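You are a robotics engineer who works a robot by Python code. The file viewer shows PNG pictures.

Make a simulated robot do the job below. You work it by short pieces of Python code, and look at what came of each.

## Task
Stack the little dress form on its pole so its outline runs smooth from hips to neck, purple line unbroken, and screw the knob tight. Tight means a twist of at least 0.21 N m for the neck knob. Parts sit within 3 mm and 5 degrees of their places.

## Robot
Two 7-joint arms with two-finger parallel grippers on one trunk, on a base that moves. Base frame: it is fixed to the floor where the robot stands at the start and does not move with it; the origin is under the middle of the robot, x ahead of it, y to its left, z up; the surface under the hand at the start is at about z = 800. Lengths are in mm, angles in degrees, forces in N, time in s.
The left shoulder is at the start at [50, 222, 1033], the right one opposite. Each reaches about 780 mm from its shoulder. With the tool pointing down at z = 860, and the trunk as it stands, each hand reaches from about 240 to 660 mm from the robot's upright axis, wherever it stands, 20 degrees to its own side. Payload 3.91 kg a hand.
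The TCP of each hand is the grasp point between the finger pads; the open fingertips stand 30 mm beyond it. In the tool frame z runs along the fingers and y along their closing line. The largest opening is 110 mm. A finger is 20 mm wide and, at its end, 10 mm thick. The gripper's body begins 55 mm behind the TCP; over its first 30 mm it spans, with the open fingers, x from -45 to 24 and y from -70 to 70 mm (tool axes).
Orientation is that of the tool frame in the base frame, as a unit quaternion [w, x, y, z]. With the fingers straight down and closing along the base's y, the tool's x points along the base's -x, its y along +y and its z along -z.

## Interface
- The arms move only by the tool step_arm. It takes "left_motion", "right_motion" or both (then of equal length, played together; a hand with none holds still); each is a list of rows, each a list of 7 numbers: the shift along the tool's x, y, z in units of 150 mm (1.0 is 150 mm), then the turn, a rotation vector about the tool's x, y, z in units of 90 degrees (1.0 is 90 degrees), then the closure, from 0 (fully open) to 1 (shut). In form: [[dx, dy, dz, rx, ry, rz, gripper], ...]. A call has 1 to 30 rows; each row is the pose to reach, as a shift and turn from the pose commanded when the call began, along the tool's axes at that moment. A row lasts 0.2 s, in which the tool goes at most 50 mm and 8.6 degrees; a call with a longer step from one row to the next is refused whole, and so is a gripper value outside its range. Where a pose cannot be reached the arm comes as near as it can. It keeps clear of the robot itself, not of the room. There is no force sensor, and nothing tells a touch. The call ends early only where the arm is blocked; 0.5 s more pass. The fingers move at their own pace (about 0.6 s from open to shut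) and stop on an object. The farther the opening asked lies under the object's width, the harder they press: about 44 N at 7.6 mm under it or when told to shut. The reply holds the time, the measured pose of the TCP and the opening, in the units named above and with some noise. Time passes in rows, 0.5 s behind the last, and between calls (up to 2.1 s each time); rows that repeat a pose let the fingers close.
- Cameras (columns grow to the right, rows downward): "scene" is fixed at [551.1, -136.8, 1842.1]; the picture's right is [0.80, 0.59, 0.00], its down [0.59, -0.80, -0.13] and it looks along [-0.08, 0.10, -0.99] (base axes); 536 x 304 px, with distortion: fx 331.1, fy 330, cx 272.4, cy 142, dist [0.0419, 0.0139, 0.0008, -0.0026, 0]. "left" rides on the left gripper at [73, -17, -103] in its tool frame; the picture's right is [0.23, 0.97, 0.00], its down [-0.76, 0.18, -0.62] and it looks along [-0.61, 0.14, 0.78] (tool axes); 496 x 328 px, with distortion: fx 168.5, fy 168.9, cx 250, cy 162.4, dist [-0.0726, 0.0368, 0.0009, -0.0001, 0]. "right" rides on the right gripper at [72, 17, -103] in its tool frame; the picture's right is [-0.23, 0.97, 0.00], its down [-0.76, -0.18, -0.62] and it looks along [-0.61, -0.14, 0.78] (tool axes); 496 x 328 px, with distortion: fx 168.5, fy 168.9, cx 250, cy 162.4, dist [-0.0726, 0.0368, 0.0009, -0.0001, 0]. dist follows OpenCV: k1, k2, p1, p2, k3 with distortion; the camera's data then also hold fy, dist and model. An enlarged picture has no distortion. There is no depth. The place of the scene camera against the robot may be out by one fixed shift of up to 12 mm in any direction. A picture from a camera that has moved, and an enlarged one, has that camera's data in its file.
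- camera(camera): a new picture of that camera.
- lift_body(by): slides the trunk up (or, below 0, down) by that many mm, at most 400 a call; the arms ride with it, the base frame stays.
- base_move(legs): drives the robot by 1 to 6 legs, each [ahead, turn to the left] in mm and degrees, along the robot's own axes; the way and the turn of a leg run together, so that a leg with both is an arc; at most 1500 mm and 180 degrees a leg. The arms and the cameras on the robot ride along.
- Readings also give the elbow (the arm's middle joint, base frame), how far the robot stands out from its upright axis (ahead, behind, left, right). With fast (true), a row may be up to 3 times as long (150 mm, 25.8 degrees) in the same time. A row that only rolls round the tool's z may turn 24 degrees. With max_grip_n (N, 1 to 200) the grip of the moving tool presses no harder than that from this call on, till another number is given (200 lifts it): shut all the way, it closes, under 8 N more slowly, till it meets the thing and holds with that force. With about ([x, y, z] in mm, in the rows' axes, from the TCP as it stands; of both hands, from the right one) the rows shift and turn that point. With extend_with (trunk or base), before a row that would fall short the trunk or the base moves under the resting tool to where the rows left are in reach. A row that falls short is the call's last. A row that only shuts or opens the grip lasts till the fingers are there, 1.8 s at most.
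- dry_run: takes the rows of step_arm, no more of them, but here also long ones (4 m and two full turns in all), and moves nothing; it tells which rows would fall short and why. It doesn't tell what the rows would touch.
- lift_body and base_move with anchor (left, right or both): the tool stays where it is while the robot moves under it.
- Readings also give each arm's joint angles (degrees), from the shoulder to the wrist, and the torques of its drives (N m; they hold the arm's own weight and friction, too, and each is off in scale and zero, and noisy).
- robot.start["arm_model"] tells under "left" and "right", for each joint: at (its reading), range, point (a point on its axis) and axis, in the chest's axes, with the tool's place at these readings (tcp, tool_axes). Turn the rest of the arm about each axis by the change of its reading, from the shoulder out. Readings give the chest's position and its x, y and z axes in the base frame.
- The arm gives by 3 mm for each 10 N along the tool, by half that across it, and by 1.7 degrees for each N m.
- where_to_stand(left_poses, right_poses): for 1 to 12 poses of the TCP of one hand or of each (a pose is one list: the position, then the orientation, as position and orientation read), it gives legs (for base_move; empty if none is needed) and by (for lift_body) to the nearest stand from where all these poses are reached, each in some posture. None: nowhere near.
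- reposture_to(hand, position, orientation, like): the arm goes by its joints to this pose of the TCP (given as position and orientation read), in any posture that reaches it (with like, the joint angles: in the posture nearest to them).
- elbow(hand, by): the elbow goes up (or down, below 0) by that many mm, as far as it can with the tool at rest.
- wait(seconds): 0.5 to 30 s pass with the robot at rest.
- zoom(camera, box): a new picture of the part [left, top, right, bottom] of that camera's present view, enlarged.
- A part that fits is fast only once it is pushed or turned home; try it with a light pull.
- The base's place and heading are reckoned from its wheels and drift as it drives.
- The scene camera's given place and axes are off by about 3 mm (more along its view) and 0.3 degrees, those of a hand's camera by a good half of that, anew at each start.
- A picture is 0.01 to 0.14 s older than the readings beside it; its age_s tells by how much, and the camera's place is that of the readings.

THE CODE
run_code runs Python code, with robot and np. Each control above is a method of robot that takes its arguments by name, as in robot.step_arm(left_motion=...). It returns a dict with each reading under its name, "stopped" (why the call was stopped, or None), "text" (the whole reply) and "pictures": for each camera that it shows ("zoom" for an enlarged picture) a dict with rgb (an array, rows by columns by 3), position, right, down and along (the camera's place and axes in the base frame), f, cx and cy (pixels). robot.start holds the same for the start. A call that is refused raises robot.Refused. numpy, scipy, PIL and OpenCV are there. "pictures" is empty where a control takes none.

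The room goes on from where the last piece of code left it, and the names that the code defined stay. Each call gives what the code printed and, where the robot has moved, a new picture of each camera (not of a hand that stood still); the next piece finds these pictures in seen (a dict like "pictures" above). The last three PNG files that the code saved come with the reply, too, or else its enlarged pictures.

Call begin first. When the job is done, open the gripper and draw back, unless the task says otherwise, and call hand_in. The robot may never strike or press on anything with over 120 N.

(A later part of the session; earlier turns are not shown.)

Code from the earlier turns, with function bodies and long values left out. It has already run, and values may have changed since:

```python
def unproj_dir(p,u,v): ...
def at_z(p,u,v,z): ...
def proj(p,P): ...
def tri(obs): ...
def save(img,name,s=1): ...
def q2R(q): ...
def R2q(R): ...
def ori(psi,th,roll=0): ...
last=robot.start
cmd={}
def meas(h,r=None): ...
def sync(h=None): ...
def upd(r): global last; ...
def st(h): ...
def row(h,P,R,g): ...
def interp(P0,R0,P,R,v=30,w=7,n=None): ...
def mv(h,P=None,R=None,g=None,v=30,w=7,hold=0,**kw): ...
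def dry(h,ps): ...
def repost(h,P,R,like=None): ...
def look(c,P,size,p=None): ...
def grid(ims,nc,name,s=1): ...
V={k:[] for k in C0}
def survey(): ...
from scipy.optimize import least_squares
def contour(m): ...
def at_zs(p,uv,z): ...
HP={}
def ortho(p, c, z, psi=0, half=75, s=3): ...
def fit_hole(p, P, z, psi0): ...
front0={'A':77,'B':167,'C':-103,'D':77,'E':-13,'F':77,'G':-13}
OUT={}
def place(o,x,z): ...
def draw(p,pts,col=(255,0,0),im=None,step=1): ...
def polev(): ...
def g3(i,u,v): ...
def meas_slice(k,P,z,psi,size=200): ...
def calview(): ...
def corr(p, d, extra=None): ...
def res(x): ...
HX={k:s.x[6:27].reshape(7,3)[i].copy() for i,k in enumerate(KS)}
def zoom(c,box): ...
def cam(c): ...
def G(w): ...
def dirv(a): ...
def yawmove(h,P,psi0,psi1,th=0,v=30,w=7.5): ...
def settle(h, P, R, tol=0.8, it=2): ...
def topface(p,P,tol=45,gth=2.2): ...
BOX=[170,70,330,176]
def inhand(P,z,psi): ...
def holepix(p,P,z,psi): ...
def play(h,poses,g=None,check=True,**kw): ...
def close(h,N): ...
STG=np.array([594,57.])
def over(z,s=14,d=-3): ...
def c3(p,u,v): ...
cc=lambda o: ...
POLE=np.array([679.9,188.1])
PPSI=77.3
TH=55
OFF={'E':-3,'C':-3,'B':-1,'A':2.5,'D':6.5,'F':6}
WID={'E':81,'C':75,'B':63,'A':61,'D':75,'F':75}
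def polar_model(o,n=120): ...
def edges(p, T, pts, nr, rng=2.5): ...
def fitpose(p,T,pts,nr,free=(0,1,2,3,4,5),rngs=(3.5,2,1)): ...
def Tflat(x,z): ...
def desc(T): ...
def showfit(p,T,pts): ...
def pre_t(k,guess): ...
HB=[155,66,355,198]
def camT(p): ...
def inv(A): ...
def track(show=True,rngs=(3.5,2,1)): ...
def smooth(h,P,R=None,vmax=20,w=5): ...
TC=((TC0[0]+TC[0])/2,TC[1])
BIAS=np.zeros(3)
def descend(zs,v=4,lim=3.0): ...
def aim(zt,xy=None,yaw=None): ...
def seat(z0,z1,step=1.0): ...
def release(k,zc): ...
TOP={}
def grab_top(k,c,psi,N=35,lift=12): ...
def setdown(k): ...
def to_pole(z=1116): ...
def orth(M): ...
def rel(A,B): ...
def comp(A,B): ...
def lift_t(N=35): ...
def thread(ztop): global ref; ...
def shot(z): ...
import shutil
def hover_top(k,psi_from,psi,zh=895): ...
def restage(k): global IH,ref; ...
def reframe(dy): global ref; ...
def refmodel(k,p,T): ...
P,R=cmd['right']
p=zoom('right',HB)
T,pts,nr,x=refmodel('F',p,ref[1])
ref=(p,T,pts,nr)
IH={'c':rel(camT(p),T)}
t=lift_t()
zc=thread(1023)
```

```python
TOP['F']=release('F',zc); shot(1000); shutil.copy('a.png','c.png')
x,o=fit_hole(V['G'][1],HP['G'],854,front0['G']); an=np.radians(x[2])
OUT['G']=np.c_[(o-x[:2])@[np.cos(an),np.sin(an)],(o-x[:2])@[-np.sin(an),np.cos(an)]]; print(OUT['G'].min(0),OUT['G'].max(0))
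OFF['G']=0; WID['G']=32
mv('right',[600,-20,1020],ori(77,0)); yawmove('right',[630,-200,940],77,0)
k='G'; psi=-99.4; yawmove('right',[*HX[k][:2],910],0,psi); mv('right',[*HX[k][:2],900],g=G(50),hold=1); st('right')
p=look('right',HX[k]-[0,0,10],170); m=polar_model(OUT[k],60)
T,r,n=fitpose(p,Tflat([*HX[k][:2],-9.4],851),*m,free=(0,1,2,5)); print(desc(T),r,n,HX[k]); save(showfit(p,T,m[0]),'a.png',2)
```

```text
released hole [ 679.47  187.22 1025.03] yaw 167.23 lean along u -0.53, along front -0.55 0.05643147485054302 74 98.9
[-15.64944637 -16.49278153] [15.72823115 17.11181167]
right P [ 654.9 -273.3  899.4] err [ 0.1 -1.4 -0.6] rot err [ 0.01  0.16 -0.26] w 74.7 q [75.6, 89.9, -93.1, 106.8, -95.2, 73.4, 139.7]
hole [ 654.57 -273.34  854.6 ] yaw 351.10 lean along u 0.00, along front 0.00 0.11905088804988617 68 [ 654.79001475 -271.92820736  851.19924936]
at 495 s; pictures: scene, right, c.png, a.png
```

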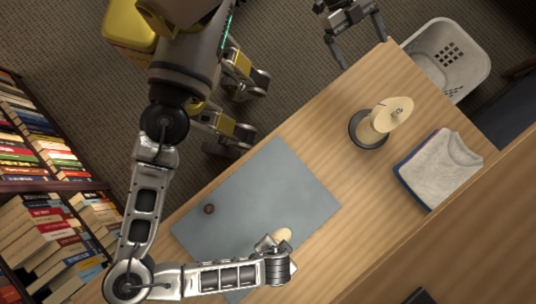

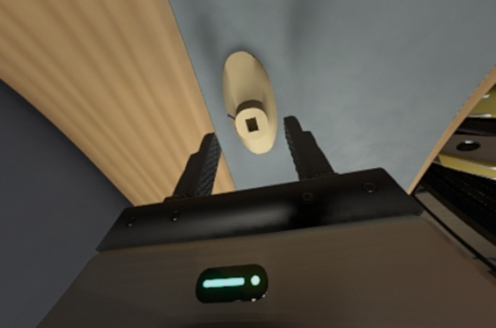

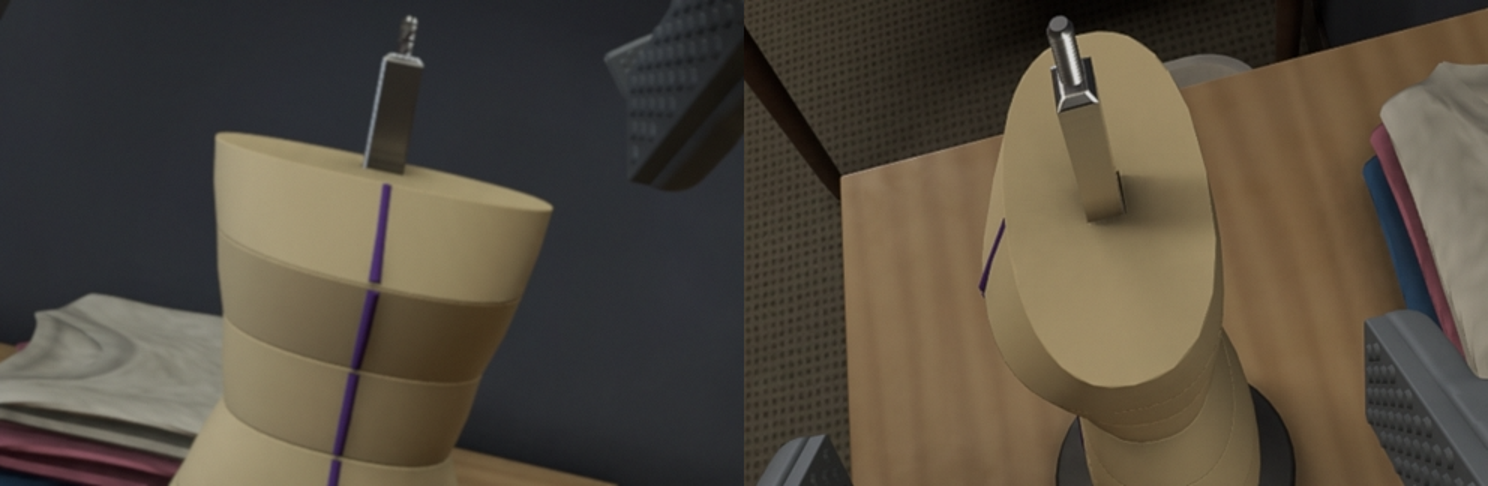

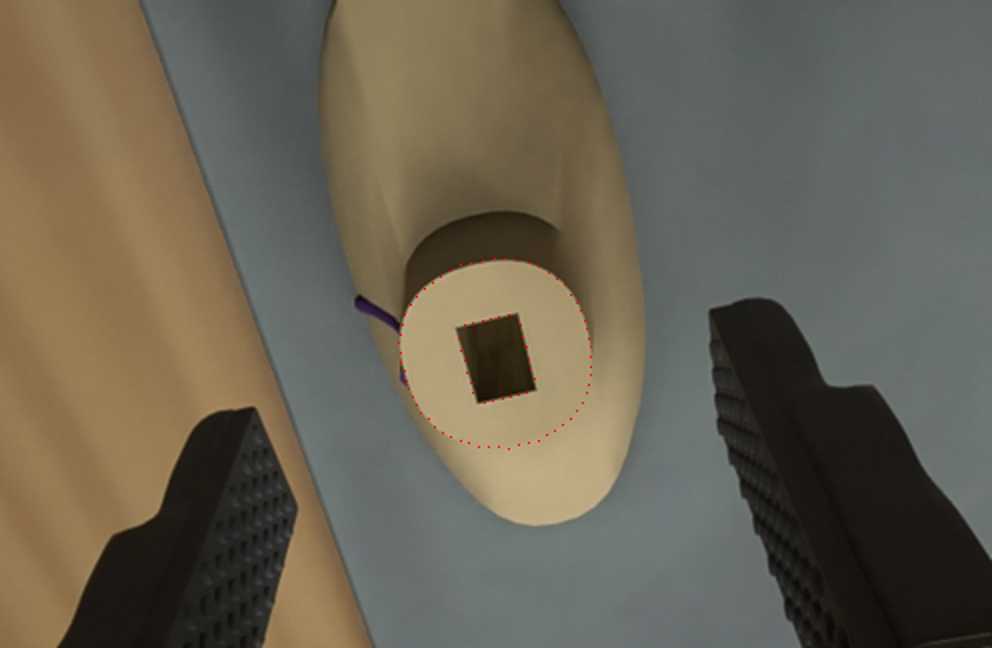

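```python
upd(robot.wait(seconds=1)); print(last['right_width'])
c=(T[0][:2]+HX['G'][:2])/2
mv('right',[*c,866],ori(-99.1,0),v=8,hold=1); st('right')
close('right',35); p1=zoom('right',BOX)
mv('right',[*c,878],v=5); upd(robot.wait(seconds=2)); p2=zoom('right',BOX); st('right'); grid([p1,p2],2,'a.png')
```

```text
50.8
right P [ 655.1 -272.   867.1] err [0.4 0.6 1.1] rot err [0.01 0.16 0.09] w 50.8 q [71.8, 87.6, -95.3, 104.3, -96.8, 67.6, 139.5]
right P [ 655.1 -272.   867. ] err [0.4 0.6 1. ] rot err [0.01 0.16 0.18] w 32.4 q [71.8, 87.6, -95.4, 104.3, -96.9, 67.6, 139.5]
right P [ 654.8 -273.3  878.6] err [ 0.1 -0.7  0.6] rot err [0.01 0.16 0.09] w 32.4 q [72.7, 88.5, -94.1, 105.3, -96.3, 69.7, 139.4]
at 502 s; pictures: scene, right, a.png
```

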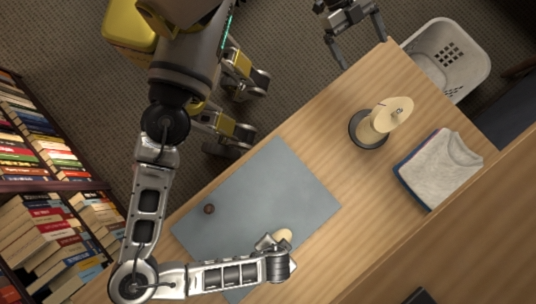

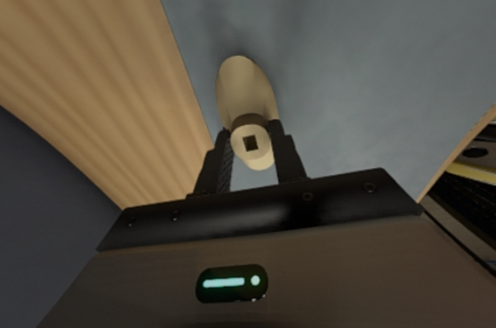

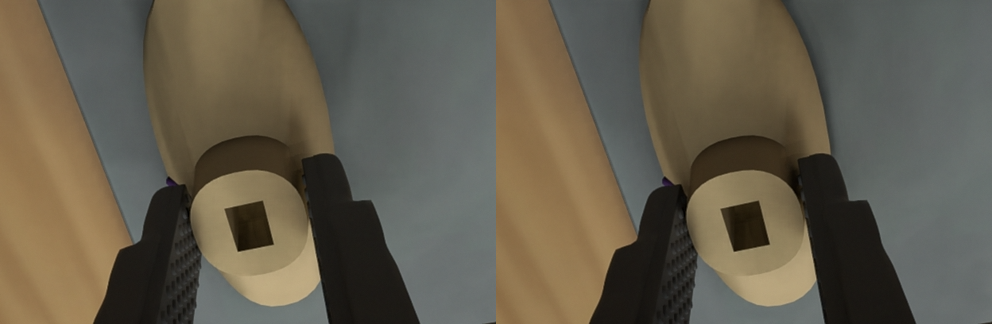

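```python
smooth('right',[600,-150,877],ori(-10,0),vmax=14,w=6); smooth('right',[*STG,875],ori(77.3,0),vmax=14,w=6)
mv('right',[*STG,863],v=5)
for z in (861,860,859,858):
    mv('right',[*STG,z]); e=meas('right')[0][2]-z; print(z,round(e,1),last['right_joint torques'])
mv('right',g=G(52),hold=3); mv('right',[*STG,905],v=20)
ZG=843.5; c=STG-14*dirv(77.3)
mv('right',[*c,900],ori(PPSI,TH)); m=polar_model(OUT['G'],60)
p=look('right',[*STG,ZG],150); T,r,n=fitpose(p,Tflat([*STG,167.3],ZG),*m,free=(0,1,5)); print(desc(T),r,n)
yaw=np.degrees(np.arctan2(T[1][1,0],T[1][0,0]))%360; c=T[0][:2]-14*dirv(yaw-90)
mv('right',[*c,870],ori(yaw-90,TH),v=15); mv('right',[*c,852.5],v=6,hold=1); st('right')
p=zoom('right',HB); T,r,n=fitpose(p,T,*m,free=(0,1,5)); print(desc(T),r,n); save(showfit(p,T,m[0]),'a.png',2)
```

```text
861 -0.2 [11.43, 1.1, 5.34, 2.07, -0.13, -0.01, 0.14]
860 1.2 [11.35, 0.18, 5.32, 1.54, -0.1, 0.0, 0.08]
859 0.2 [11.32, 1.12, 5.17, 2.02, -0.12, -0.04, 0.14]
858 0.7 [10.95, 0.57, 5.0, 1.97, -0.16, -0.05, 0.15]
hole [593.31  54.31 843.5 ] yaw 168.19 lean along u 0.00, along front 0.00 0.2581532246773952 68
right P [590.7  39.4 851.8] err [ 0.3 -1.2 -0.7] rot err [-0.04  0.13 -0.2 ] w 52.7 q [49.8, 65.0, -89.8, 116.8, -136.0, 12.1, 14.3]
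hole [593.23  55.58 843.5 ] yaw 169.53 lean along u 0.00, along front 0.00 0.29658312300832856 83
at 521 s; pictures: scene, right, a.png
```

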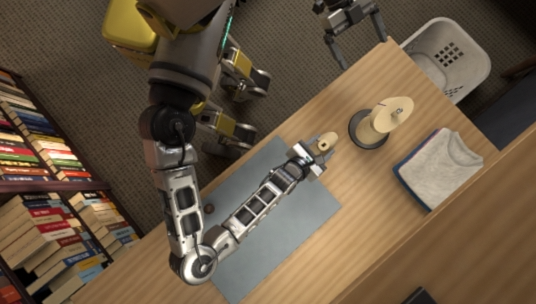

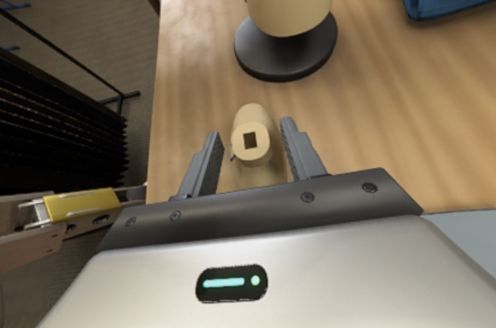

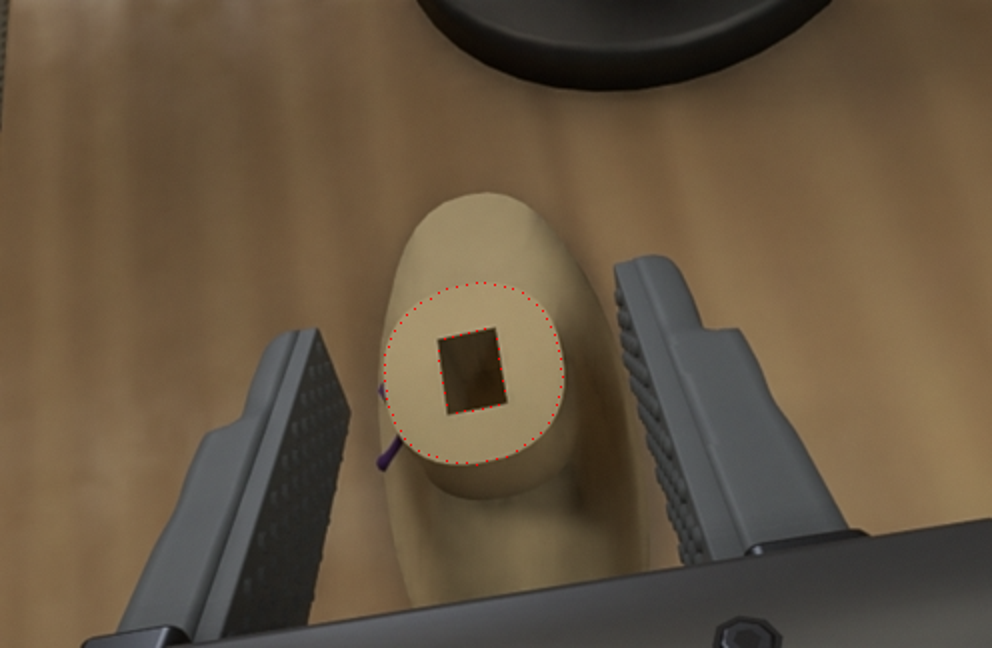

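```python
p=zoom('right',HB); T,pts,nr,x=refmodel('G',p,T); print(desc(T),x.round(2),len(pts))
mv('right',[*(T[0][:2]-14*dirv(x[2]-90)-[0.6,-0.3]),852.5],ori(x[2]-90,TH),v=3,hold=1)
HB=[205,105,295,165]
p=zoom('right',HB); T,pts,nr,x=refmodel('G',p,T); print(desc(T),x.round(2),len(pts))
ref=(p,T,pts,nr); IH={'c':rel(camT(p),T)}
t=lift_t(); print(t); p2=zoom('right',[155,66,355,198])
grid([showfit(*ref[:3]),showfit(IH['p'],IH['T'],ref[2]),p2],2,'a.png')
```

```text
hole [593.28  55.57 843.5 ] yaw 168.29 lean along u 0.00, along front 0.00 [593.28  55.57 168.19   5.33   7.32] 144
hole [593.33  54.2  843.5 ] yaw 168.12 lean along u 0.00, along front 0.00 [593.33  54.2  168.02   5.37   7.35] 144
right P [590.5  42.  853.3] err [ 0.7 -0.2  0.8] rot err [-0.05 -0.02  0.08] w 32.2 q [52.5, 64.6, -92.9, 116.4, -138.5, 11.3, 17.3]
hole [592.81  54.26 843.65] yaw 168.41 lean along u 0.02, along front -0.10 | slip [-0.02 -0.25  0.29] res 0.01 n 127 w 32.2 err [ 0.7 -0.2  0.8]
hole [591.86  55.1  853.18] yaw 168.55 lean along u 0.00, along front -0.11 | slip [ 0.01 -0.    0.  ] res 0.01 n 127 w 32.2 err [ 1.2 -0.8  0.9]
hole [591.85  55.08 853.04] yaw 168.54 lean along u -0.00, along front -0.11 | slip [ 0.01  0.01 -0.03] res 0.01 n 127 w 32.2 err [ 1.1 -0.8  0.7]
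0.11389163907663907
at 526 s; pictures: scene, right, a.png
```

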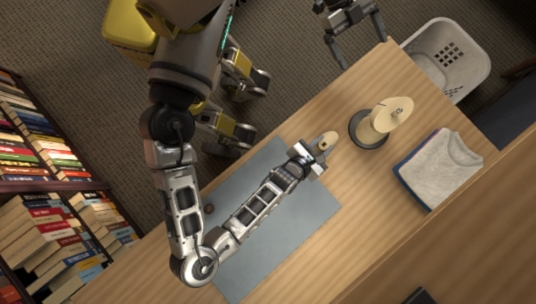

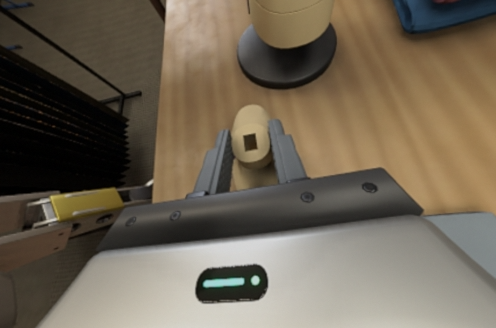

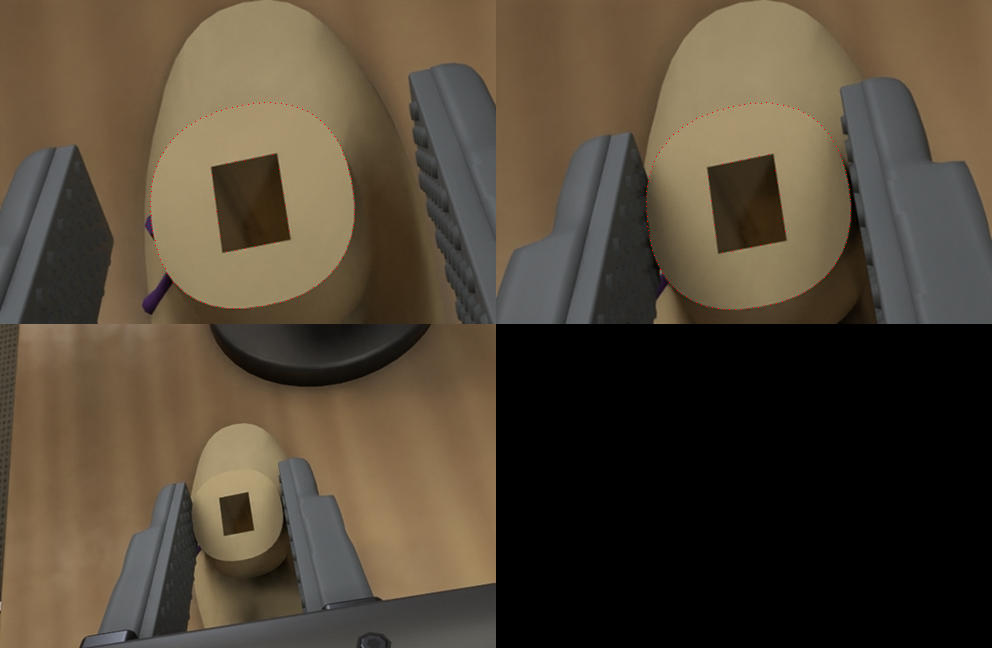

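```python
smooth('right',[*cmd['right'][0][:2],1146]); track(); IH['aim']=IH['c']
smooth('right',*aim(1130)); track()
ql=look('left',[*POLE,1085],130); grid([np.rot90(ql['rgb'],2),showfit(IH['p'],IH['T'],ref[2])],2,'a.png',1.5)
```

```text
hole [ 593.33   54.75 1136.91] yaw 168.30 lean along u 0.37, along front -0.21 | slip [ 0.   -0.06  0.2 ] res 0.01 n 80 w 32.2 err [ 0.7 -0.3  0.3]
hole [ 680.5   188.12 1132.29] yaw 167.73 lean along u 0.11, along front 0.00 | slip [ 0.   -0.    0.02] res 0.01 n 85 w 32.2 err [1.2 0.4 0.3]
at 533 s; pictures: scene, right, a.png
```

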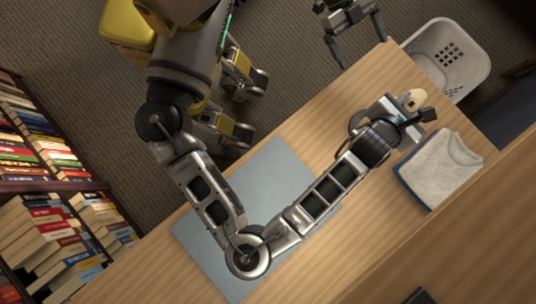

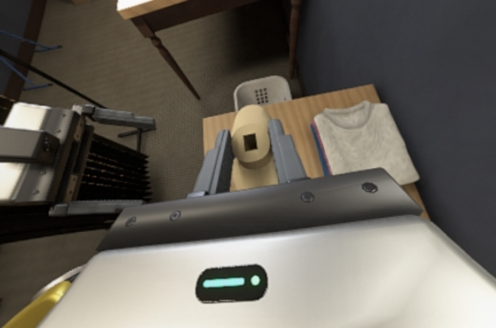

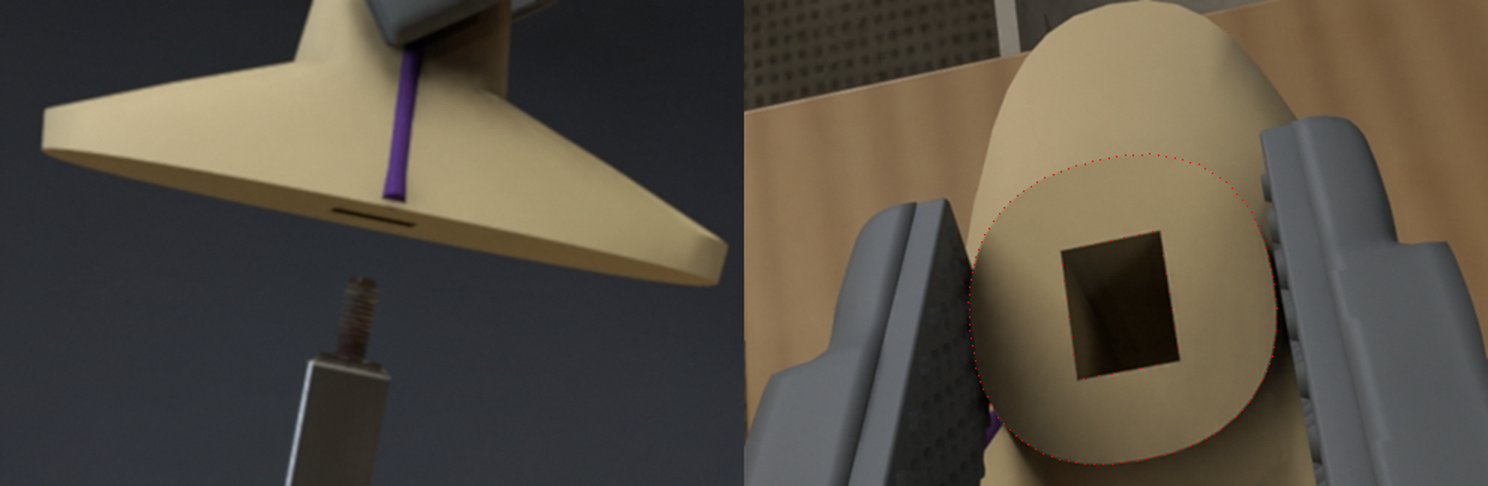

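```python
ok=descend([1122,1112,1108,1105,1102,1098,1090,1080,1070])
zc=seat(1067.5,1059) if ok else None; print(zc)
ql=look('left',[*POLE,1050],160); grid([np.rot90(ql['rgb'],2),zoom('right',HB)],2,'a.png',1.5)
```

```text
hole [ 679.7   187.45 1123.79] yaw 167.64 lean along u -0.06, along front -0.05 | slip [-0.01 -0.   -0.01] res 0.01 n 85 w 32.2 err [0.8 0.4 0.7]
hole [ 679.46  186.68 1112.77] yaw 167.67 lean along u -0.04, along front -0.08 | slip [-0.01 -0.    0.01] res 0.01 n 88 w 32.2 err [ 1.7 -0.5  1.4]
hole [ 680.54  187.58 1109.21] yaw 167.66 lean along u -0.06, along front -0.28 | slip [-0.   -0.01 -0.  ] res 0.01 n 85 w 32.2 err [ 1.2  0.1 -1.1]
hole [ 679.88  188.52 1105.64] yaw 167.66 lean along u -0.09, along front -0.08 | slip [ 0.01  0.02 -0.03] res 0.01 n 85 w 32.2 err [0.2 0.2 0.5]
hole [ 680.09  186.81 1104.53] yaw 167.69 lean along u -0.01, along front -0.02 | slip [ 0.01 -0.01  0.03] res 0.01 n 85 w 32.2 err [ 1.4 -1.3  1. ]
hole [ 680.76  188.47 1099.66] yaw 167.66 lean along u 0.09, along front -0.13 | slip [ 0.   -0.   -0.01] res 0.01 n 86 w 32.2 err [ 1.7 -0.3 -0.2]
hole [ 679.83  187.26 1092.29] yaw 167.62 lean along u -0.12, along front -0.19 | slip [-0.01  0.    0.01] res 0.01 n 84 w 32.2 err [ 2.1  1.7 -0.2]
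hole [ 680.24  186.89 1079.89] yaw 167.71 lean along u -0.06, along front -0.19 | slip [ 0.01  0.02 -0.03] res 0.01 n 87 w 32.2 err [ 2.  -0.6 -0.8]
hole [ 679.63  187.35 1069.83] yaw 167.75 lean along u -0.13, along front -0.02 | slip [ 0.01  0.02 -0.08] res 0.01 n 87 w 32.2 err [ 0.8 -0.2 -1. ]
1067.5 [ 0.3  0.2 -0.2] [-0.1  -0.15  0.11  0.32 -0.04 -0.1   0.06]
1066.5 [ 1.6  0.3 -0.9] [-0.37  0.89 -0.06 -0.37 -0.06  0.17  0.02]
1065.5 [-0.2 -0.4 -1.1] [-0.27  0.23  0.03  0.1  -0.01  0.06  0.  ]
1064.5 [-0.3 -0.3 -0.2] [-0.01  0.14  0.1   0.02 -0.05  0.04  0.02]
1063.5 [-0.3 -0.4  0.5] [-0.61 -0.51 -0.53  0.11  0.01  0.26  0.1 ]
1062.5 [1.3 0.2 1.3] [-2.03  0.01 -1.42  0.22 -0.02  0.35  0.06]
1061.5 [1.2 0.2 2.3] [-2.91  0.2  -2.    0.41  0.01  0.53  0.04]
1061.5
at 543 s; pictures: scene, right, a.png
```

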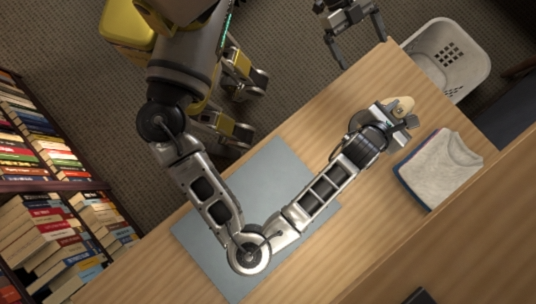

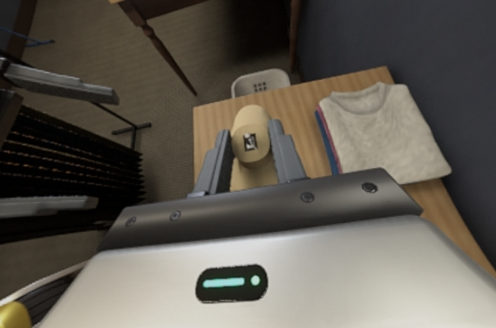

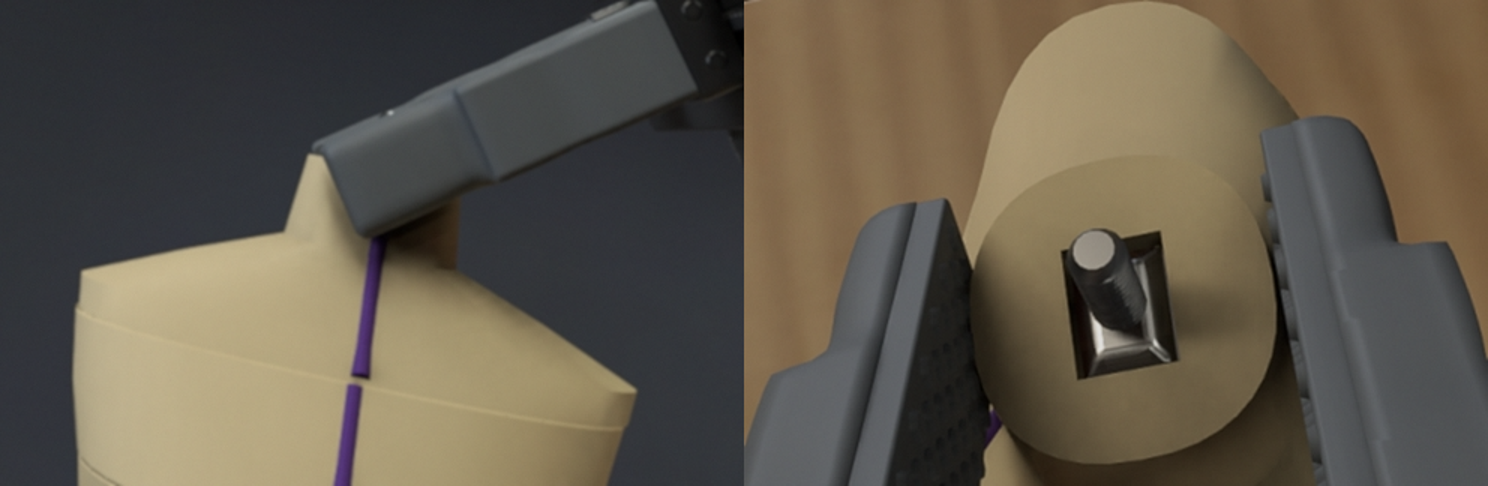

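```python
mv('right',*aim(zc+2.5),v=4); mv('right',g=G(60),hold=3)
p=zoom('right',HB); T,r,n=fitpose(p,comp(camT(p),IH['c']),ref[2],ref[3]); print(desc(T),r,n)
P,R=cmd['right']; mv('right',P-60*R[:,2],v=15); mv('right',P-60*R[:,2]-[*(90*dirv(77)),0],v=25)
pl=cam('left'); ql=look('left',[*POLE,975],420,pl); save(np.rot90(ql['rgb'],2),'a.png',2)
QLS=look('left',[*POLE,1070],60,pl)
mv('right',[600,-60,1000],ori(77,0)); mv('right',[540,-200,920],ori(77,0))
KP=np.array([429,-308,825.]); KV=[]
KV.append(look('right',KP,70))
yawmove('right',[500,-330,900],77,-10); KV.append(look('right',KP,70))
yawmove('right',[435,-330,900],-10,-80); KV.append(look('right',KP,70))
grid([k for k in KV if k]+[QLS],2,'b.png',1.5)
```

```text
hole [ 680.55  184.78 1073.32] yaw 160.91 lean along u 2.61, along front -9.05 0.11621045609207228 98
at 556 s; pictures: scene, right, a.png, b.png
```

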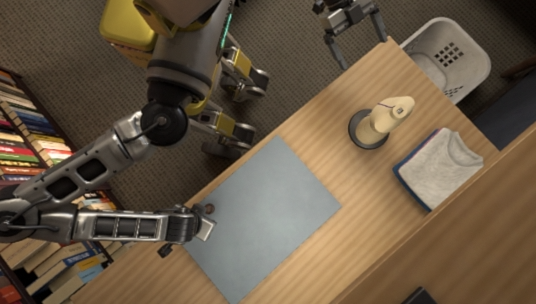

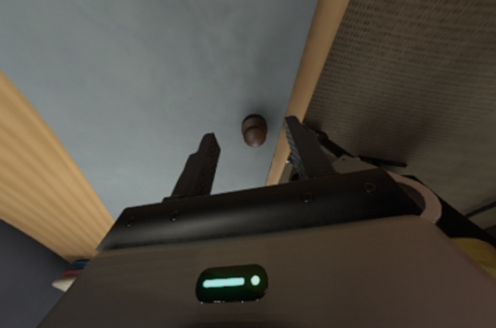

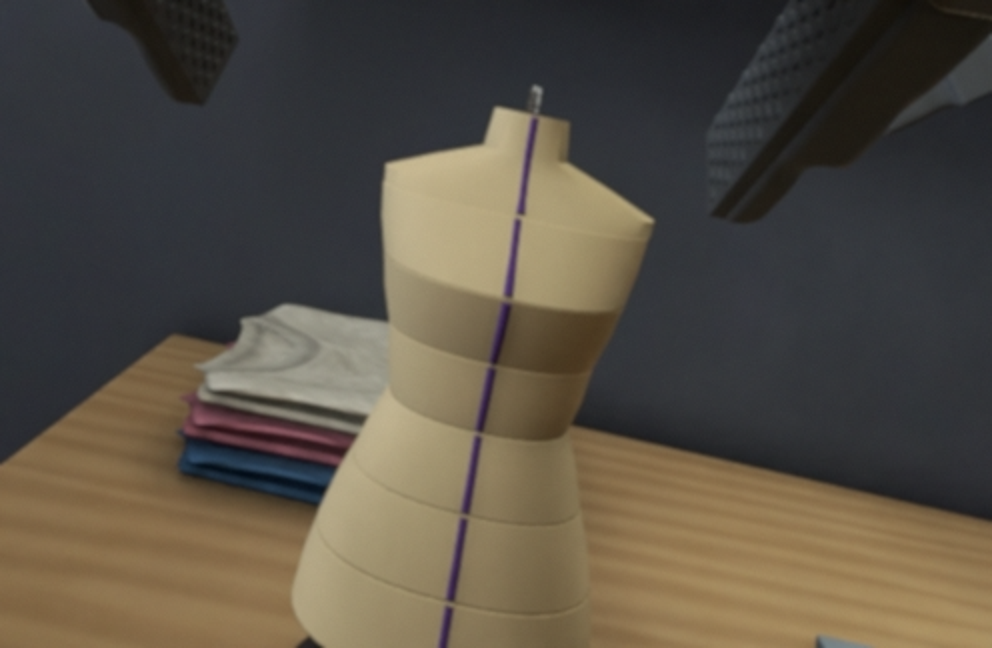

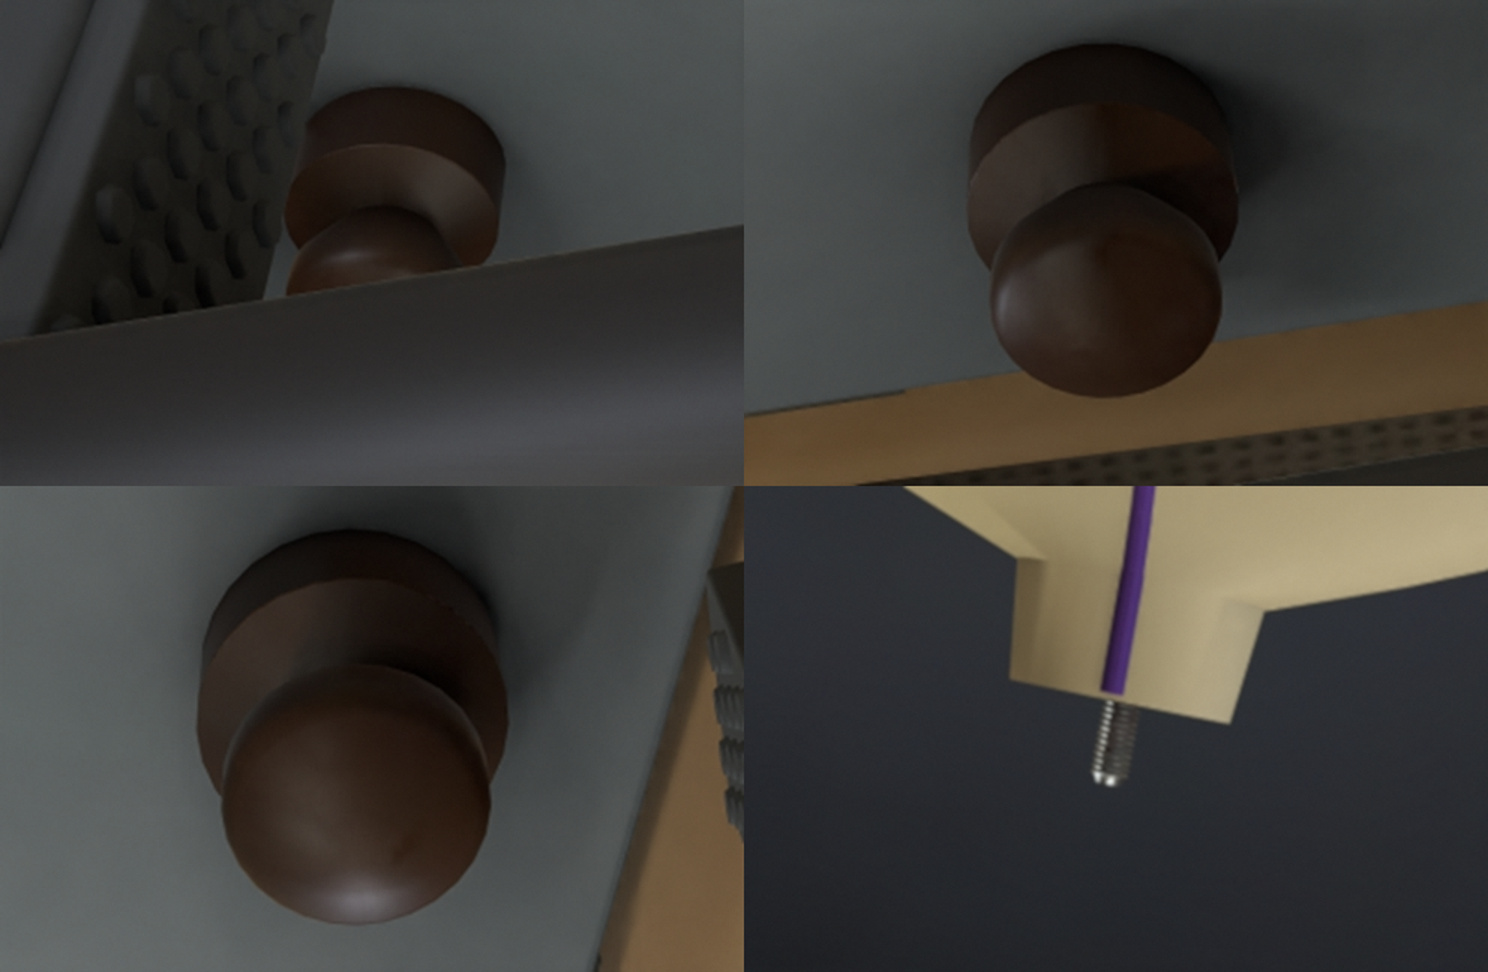

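```python
def gp(pts,ox,oy): return (np.array(pts,float)-[ox,oy]+.5)/1.5-.5
D_=[(KV[1],gp([(968,195),(985,160),(1030,120),(1115,103),(1180,117),(1225,160),(1238,195)],744,0),gp([(972,140),(1000,85),(1050,52),(1105,44),(1170,60),(1215,100)],744,0),gp([(991,300),(1010,230),(1060,193),(1105,184),(1170,200),(1210,250),(1221,300),(1190,368),(1105,397),(1020,362)],744,0)),
(KV[2],gp([(198,705),(215,655),(270,602),(350,578),(430,597),(490,655),(507,715)],0,486),gp([(205,630),(240,570),(300,537),(352,530),(420,543),(470,580)],0,486),gp([(222,800),(240,735),(290,680),(355,664),(430,690),(478,750),(490,805),(450,890),(358,923),(260,885)],0,486))]
def rk(x):
    r=[]
    for i,(p,rim,bot,ball) in enumerate(D_):
        c=x[:2]+(x[8:10] if i else -x[8:10])
        r+=list(np.linalg.norm(at_zs(p,rim,x[4])[:,:2]-c,axis=1)-x[2])
        r+=list(np.linalg.norm(at_zs(p,bot,x[3])[:,:2]-c,axis=1)-x[2])
        S_=np.array([1,1,x[5]/x[7]])
        for u,v in ball:
            d=unproj_dir(p,u,v)*S_; d/=np.linalg.norm(d); w=(np.array([*c,x[6]])-p['position'])*S_
            r.append(np.linalg.norm(np.cross(w,d))-x[5])
    return r+list(x[8:10]*.5)+[(x[3]-809)*.3]
sk=least_squares(rk,[429,-308,14,809,819,12,835,11,0,0]); print(sk.x.round(2),np.std(sk.fun))
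KN=sk.x
```

```text
[ 4.3099e+02 -3.0706e+02  1.6000e+01  8.0919e+02  8.2111e+02  1.2910e+01
  8.3553e+02  1.0950e+01  3.0000e-02  2.4000e-01] 0.17564244798268075
at 556 s; pictures: none, as the robot has not moved
```

```python
yawmove('right',[520,-300,910],-80,0); yawmove('right',[600,-60,1000],0,77)
mv('right',[610,20,1090])
print(last['chest position'],last['trunk travel left (down, up)'])
r=upd(robot.lift_body(by=float(last['trunk travel left (down, up)'][1]-15),anchor='both')); r=upd(robot.wait(seconds=2)); print(r['chest position']); st('right'); st('left')
ps=interp(*cmd['right'],np.array([630,70,1125.]),ori(77,0))+interp(np.array([630,70,1125.]),ori(77,0),np.array([*POLE,1125.]),ori(77,0))
dry('right',ps)
```

```text
[169.8, 19.0, 1195.9] [-438.0, 44.0]
[170.1, 18.7, 1224.5]
right P [ 611.4   19.1 1090.6] err [ 1.4 -0.9  0.6] rot err [-0.02 -0.16  0.09] w 60.6 q [96.0, 45.4, -86.4, 110.5, -83.3, 95.9, 11.0]
left P [ 508.9  262.3 1074.7] err [-1.1  0.3 -0.3] rot err [0.05 0.11 0.22] w 110.0 q [78.2, 62.9, -91.6, 140.1, -151.7, 44.2, -119.5]
every row is in reach
at 566 s; pictures: scene, right
```

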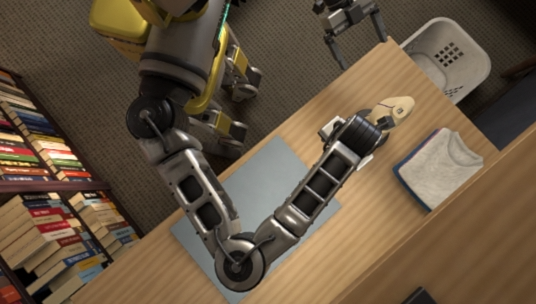

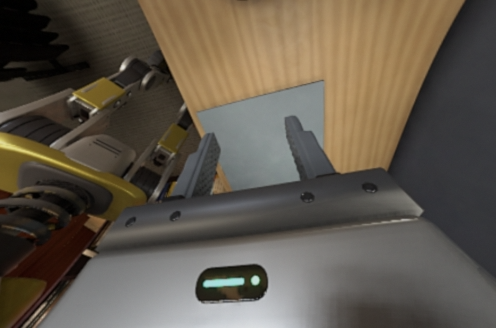

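```python
play('right',ps); st('right'); print(last['right_elbow'],last['chest position'])
SC=np.array([POLE[0]-1.0,POLE[1]+0.2]); mv('right',[*SC,1104],v=6,hold=1); st('right')
def roll(h,psi0,psi1,P=None,step=20):
    # pure roll about the upright tool axis
    n=max(1,int(np.ceil(abs(psi1-psi0)/step))); P0=cmd[h][0]
    for i in range(0,n,8):
        play(h,[(P0,ori(psi0+(psi1-psi0)*j/n,0)) for j in range(i+1,min(i+8,n)+1)])
SB=[222,115,284,156]
SV=[]; psi=77
for a in (77,167,257,77,-13):
    if a!=psi: roll('right',psi,a); psi=a
    st('right'); SV.append((a,zoom('right',SB),meas('right')))
grid([s[1] for s in SV],3,'a.png')
```

```text
right P [ 680.3  187.4 1126.3] err [ 0.4 -0.7  1.3] rot err [-0.18 -0.14  0.09] w 60.6 q [98.9, 9.0, -86.5, 59.9, -84.8, 98.7, -3.1]
[581.6, -81.2, 1272.6] [170.0, 18.6, 1224.5]
right P [ 679.9  188.2 1104.3] err [ 1.  -0.1  0.3] rot err [-0.18 -0.14  0.09] w 60.6 q [96.8, 9.6, -87.5, 61.5, -85.9, 96.5, -2.4]
right P [ 679.9  188.2 1104.3] err [ 1.  -0.1  0.3] rot err [-0.18 -0.14  0.09] w 60.6 q [96.8, 9.6, -87.5, 61.5, -85.9, 96.5, -2.4]
right P [ 679.8  188.6 1104.6] err [0.9 0.3 0.6] rot err [-0.11  0.01  0.03] w 60.6 q [96.1, 9.4, -86.0, 61.1, -87.1, 97.5, -92.5]
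right hand would fall short: row 5 (row 5: joint 7 at its end (1 is at the shoulder); short by 0.0 mm and 10.0 degrees; another posture of the arm reaches the last pose; with extend_with the robot looks for a place from which the rows are in reach)
Traceback (most recent call last):
  File "code80", line 12, in <module>
    if a!=psi: roll('right',psi,a); psi=a
               ~~~~^^^^^^^^^^^^^^^
  File "code80", line 8, in roll
    play(h,[(P0,ori(psi0+(psi1-psi0)*j/n,0)) for j in range(i+1,min(i+8,n)+1)])
    ~~~~^^^^^^^^^^^^^^^^^^^^^^^^^^^^^^^^^^^^^^^^^^^^^^^^^^^^^^^^^^^^^^^^^^^^^^^
  File "code35", line 7, in play
    r=_play(h,poses[i:i+30],g,check,**kw)
  File "code15", line 9, in play
    if 'every row is in reach' not in t: print(t); raise RuntimeError('out of reach')
                                                   ^^^^^^^^^^^^^^^^^^^^^^^^^^^^^^^^^^
RuntimeError: out of reach
at 571 s; pictures: scene, right, 1310_zoom.png, 1313_zoom.png
```

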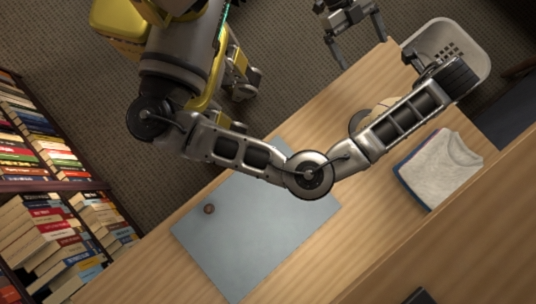

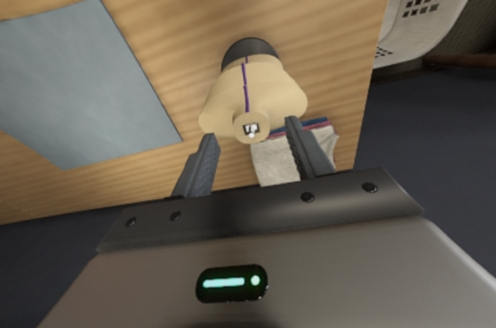

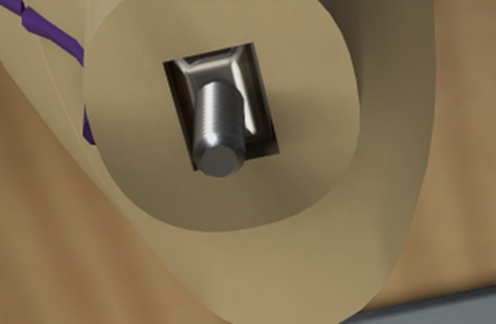

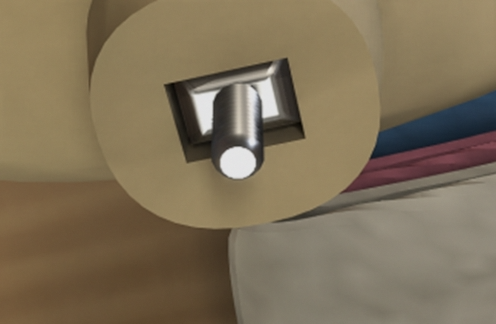

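```python
psi=167
for a in (235,55,-13,-88):
    roll('right',psi,a); psi=a
    st('right'); SV.append((a,zoom('right',SB),meas('right')))
grid([s[1]['rgb'][100:220,170:290] for s in SV],3,'a.png',4)
print([s[0] for s in SV])
```

```text
right P [ 679.3  186.3 1104.2] err [ 0.4 -2.   0.2] rot err [ 0.11 -0.2   0.13] w 60.6 q [95.7, 9.6, -85.2, 61.6, -87.9, 97.7, -160.4]
right P [ 680.5  185.9 1103.7] err [ 1.6 -2.4 -0.3] rot err [ 0.05  0.15 -0.23] w 60.6 q [96.5, 9.7, -86.9, 61.4, -86.2, 96.7, 19.7]
right P [ 680.4  186.2 1103.4] err [ 1.5 -2.1 -0.6] rot err [-0.01 -0.11 -0.21] w 60.6 q [97.5, 9.7, -89.5, 61.5, -84.3, 95.1, 87.7]
right P [ 680.3  186.  1104. ] err [ 1.4 -2.3  0. ] rot err [-0.08 -0.08 -0.22] w 60.6 q [98.5, 9.7, -91.2, 61.6, -82.8, 94.2, 162.6]
[77, 167, 235, 55, -13, -88]
at 577 s; pictures: scene, right, a.png
```

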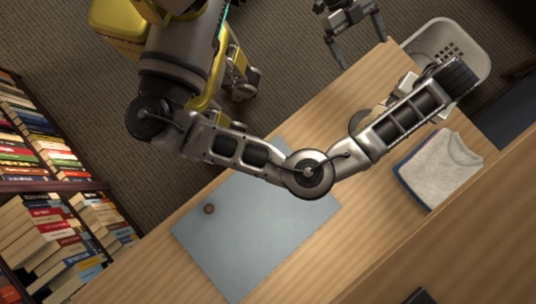

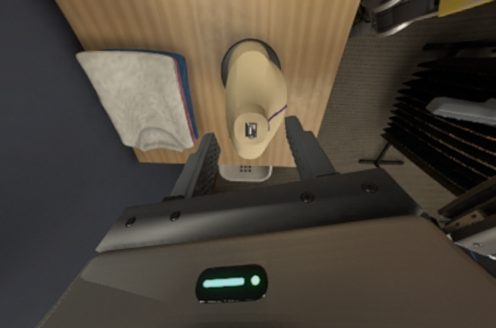

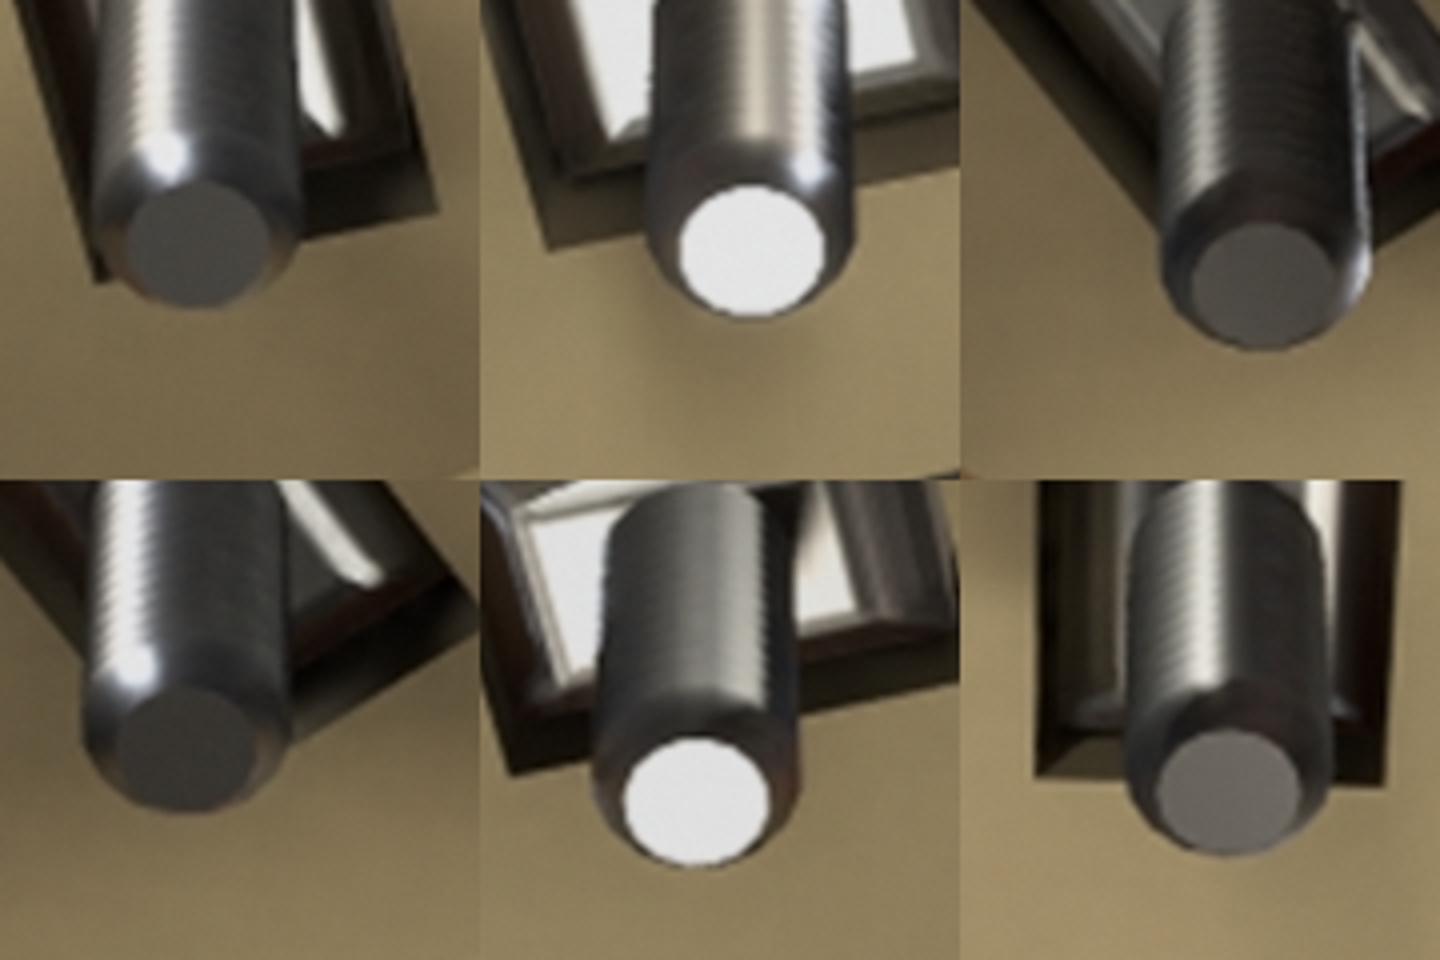

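```python
px=[(198,245),(272,250),(304,286),(188,270),(217,321),(269,312)]
def toolpt(p,u,v,zt):
    d=TC[1]@np.array([(u-p['cx'])/p['f'],(v-p['cy'])/p['f'],1]); return (TC[0]+d*(zt-TC[0][2])/d[2])[:2]
A_=[];b_=[]
for (a,p,m),(u,v) in zip(SV,px):
    t=toolpt(p,(u+.5)/4-.5+170,(v+.5)/4-.5+100,24.7); Rm=ori(a,0)[:2,:2].T
    print(a,t.round(2)); A_.append(np.c_[np.eye(2),Rm]); b_.append(t)
sol=np.linalg.lstsq(np.vstack(A_),np.hstack(b_),rcond=None)[0]; print(sol.round(2),(np.vstack(A_)@sol-np.hstack(b_)).round(2))
AX=sol[:2]
```

```text
77 [ 2.02 -0.3 ]
167 [1.41 1.63]
235 [0.12 2.24]
55 [ 1.33 -0.74]
-13 [-0.41 -0.33]
-88 [-0.46  1.13]
[ 0.7   0.66 -0.7   1.28] [-0.23 -0.02  0.27  0.11 -0.06 -0.27  0.02  0.09  0.14 -0.1  -0.14  0.19]
at 577 s; pictures: none, as the robot has not moved
```

```python
SC=SC+sol[2:]
roll('right',-88,55); mv('right',[*SC,1125],v=10); mv('right',[620,50,1125]); mv('right',[580,-120,1000])
yawmove('right',[500,-290,900],55,-13); mv('right',[*KN[:2],890],g=G(48),hold=4); st('right')
KB=[205,95,301,158]
def kmodel(c,z0):
    a=np.arange(0,6.28,.12)
    return np.r_[np.c_[c[0]+16*np.cos(a),c[1]+16*np.sin(a),np.full(len(a),z0)],np.c_[c[0]+16*np.cos(a),c[1]+16*np.sin(a),np.full(len(a),z0+12)]]
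def gam(im): return (255*(im/255.)**.6).astype(np.uint8)
mv('right',[*KN[:2],860],v=10); mv('right',[*KN[:2],841.5],v=5,hold=1); st('right')
pk=zoom('right',KB); save(draw(pk,kmodel(KN,809.2),im=gam(pk['rgb'])),'a.png',2)
```

```text
right P [ 432.  -307.4  893.2] err [ 1.  -0.3  3.2] rot err [ 0.14  0.21 -0.09] w 48.4 q [68.8, 121.1, -120.4, 139.0, -123.7, 51.2, 62.3]
right P [ 432.3 -308.2  841.9] err [ 1.3 -1.1  0.4] rot err [ 0.14  0.21 -0.09] w 48.4 q [70.4, 109.8, -132.4, 130.6, -134.5, 42.8, 73.7]
at 590 s; pictures: scene, right, a.png
```

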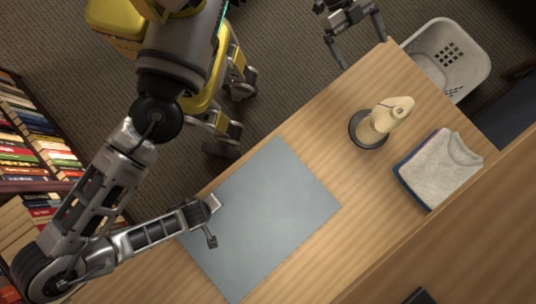

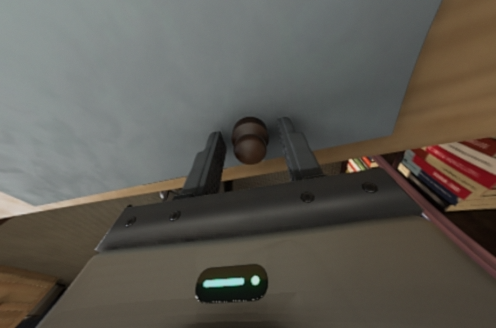

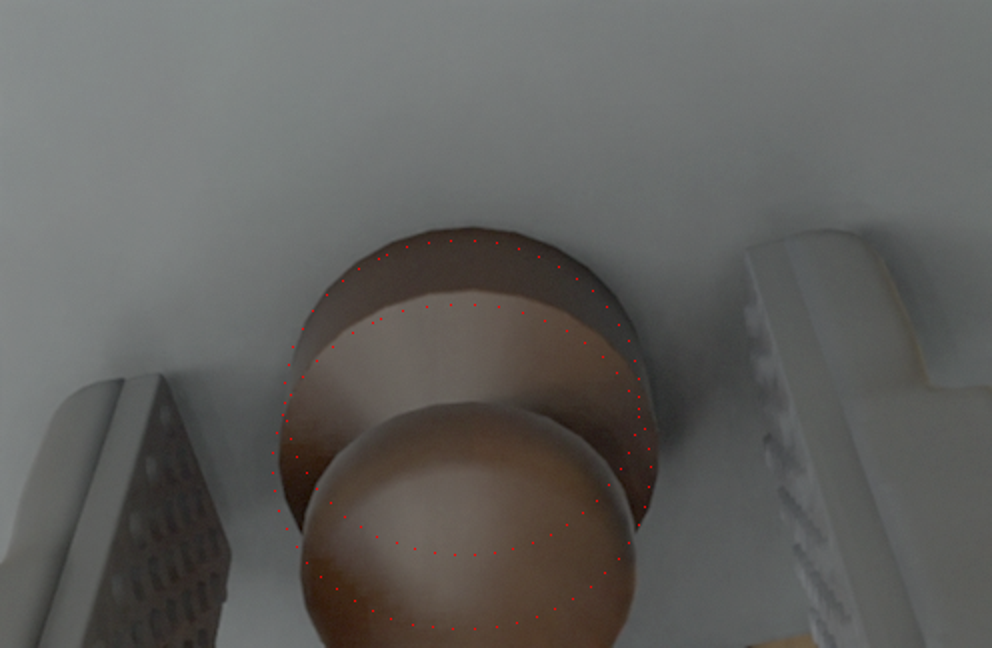

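```python
def knob_in_tool(p,rim,bot,zt,s=2):
    Qr=np.array([toolpt(p,(u+.5)/s-.5,(v+.5)/s-.5,zt-12) for u,v in rim]); Qb=np.array([toolpt(p,(u+.5)/s-.5,(v+.5)/s-.5,zt) for u,v in bot]).reshape(-1,2)
    Q=np.r_[Qr,Qb]; s_=least_squares(lambda x:np.linalg.norm(Q-x[:2],axis=1)-x[2],[0,0,16]); return s_.x.round(2),np.std(s_.fun).round(2)
kx,e=knob_in_tool(pk,[(281,440),(300,380),(370,315),(470,290),(560,315),(635,385),(658,450)],[(305,325),(370,255),(470,227),(560,252),(630,325)],32.7); print(kx,e,kx[:2]-AX)
P,R=cmd['right']; d=R[:2,:2]@(kx[:2]-AX); print(d)
if np.linalg.norm(d)>.5: mv('right',P+[d[0],d[1],0],hold=1)
st('right'); pk=zoom('right',[205,105,301,168]); save(gam(pk['rgb']),'a.png',2)
```

```text
[-0.43 -0.11 15.66] 0.11 [-1.1344397  -0.76706331]
[-0.93281239  1.00259694]
right P [ 431.6 -307.4  842. ] err [ 1.5 -1.3  0.5] rot err [0.14 0.21 0.03] w 48.4 q [71.8, 108.8, -134.6, 129.9, -135.8, 42.4, 75.0]
at 590 s; pictures: scene, a.png
```

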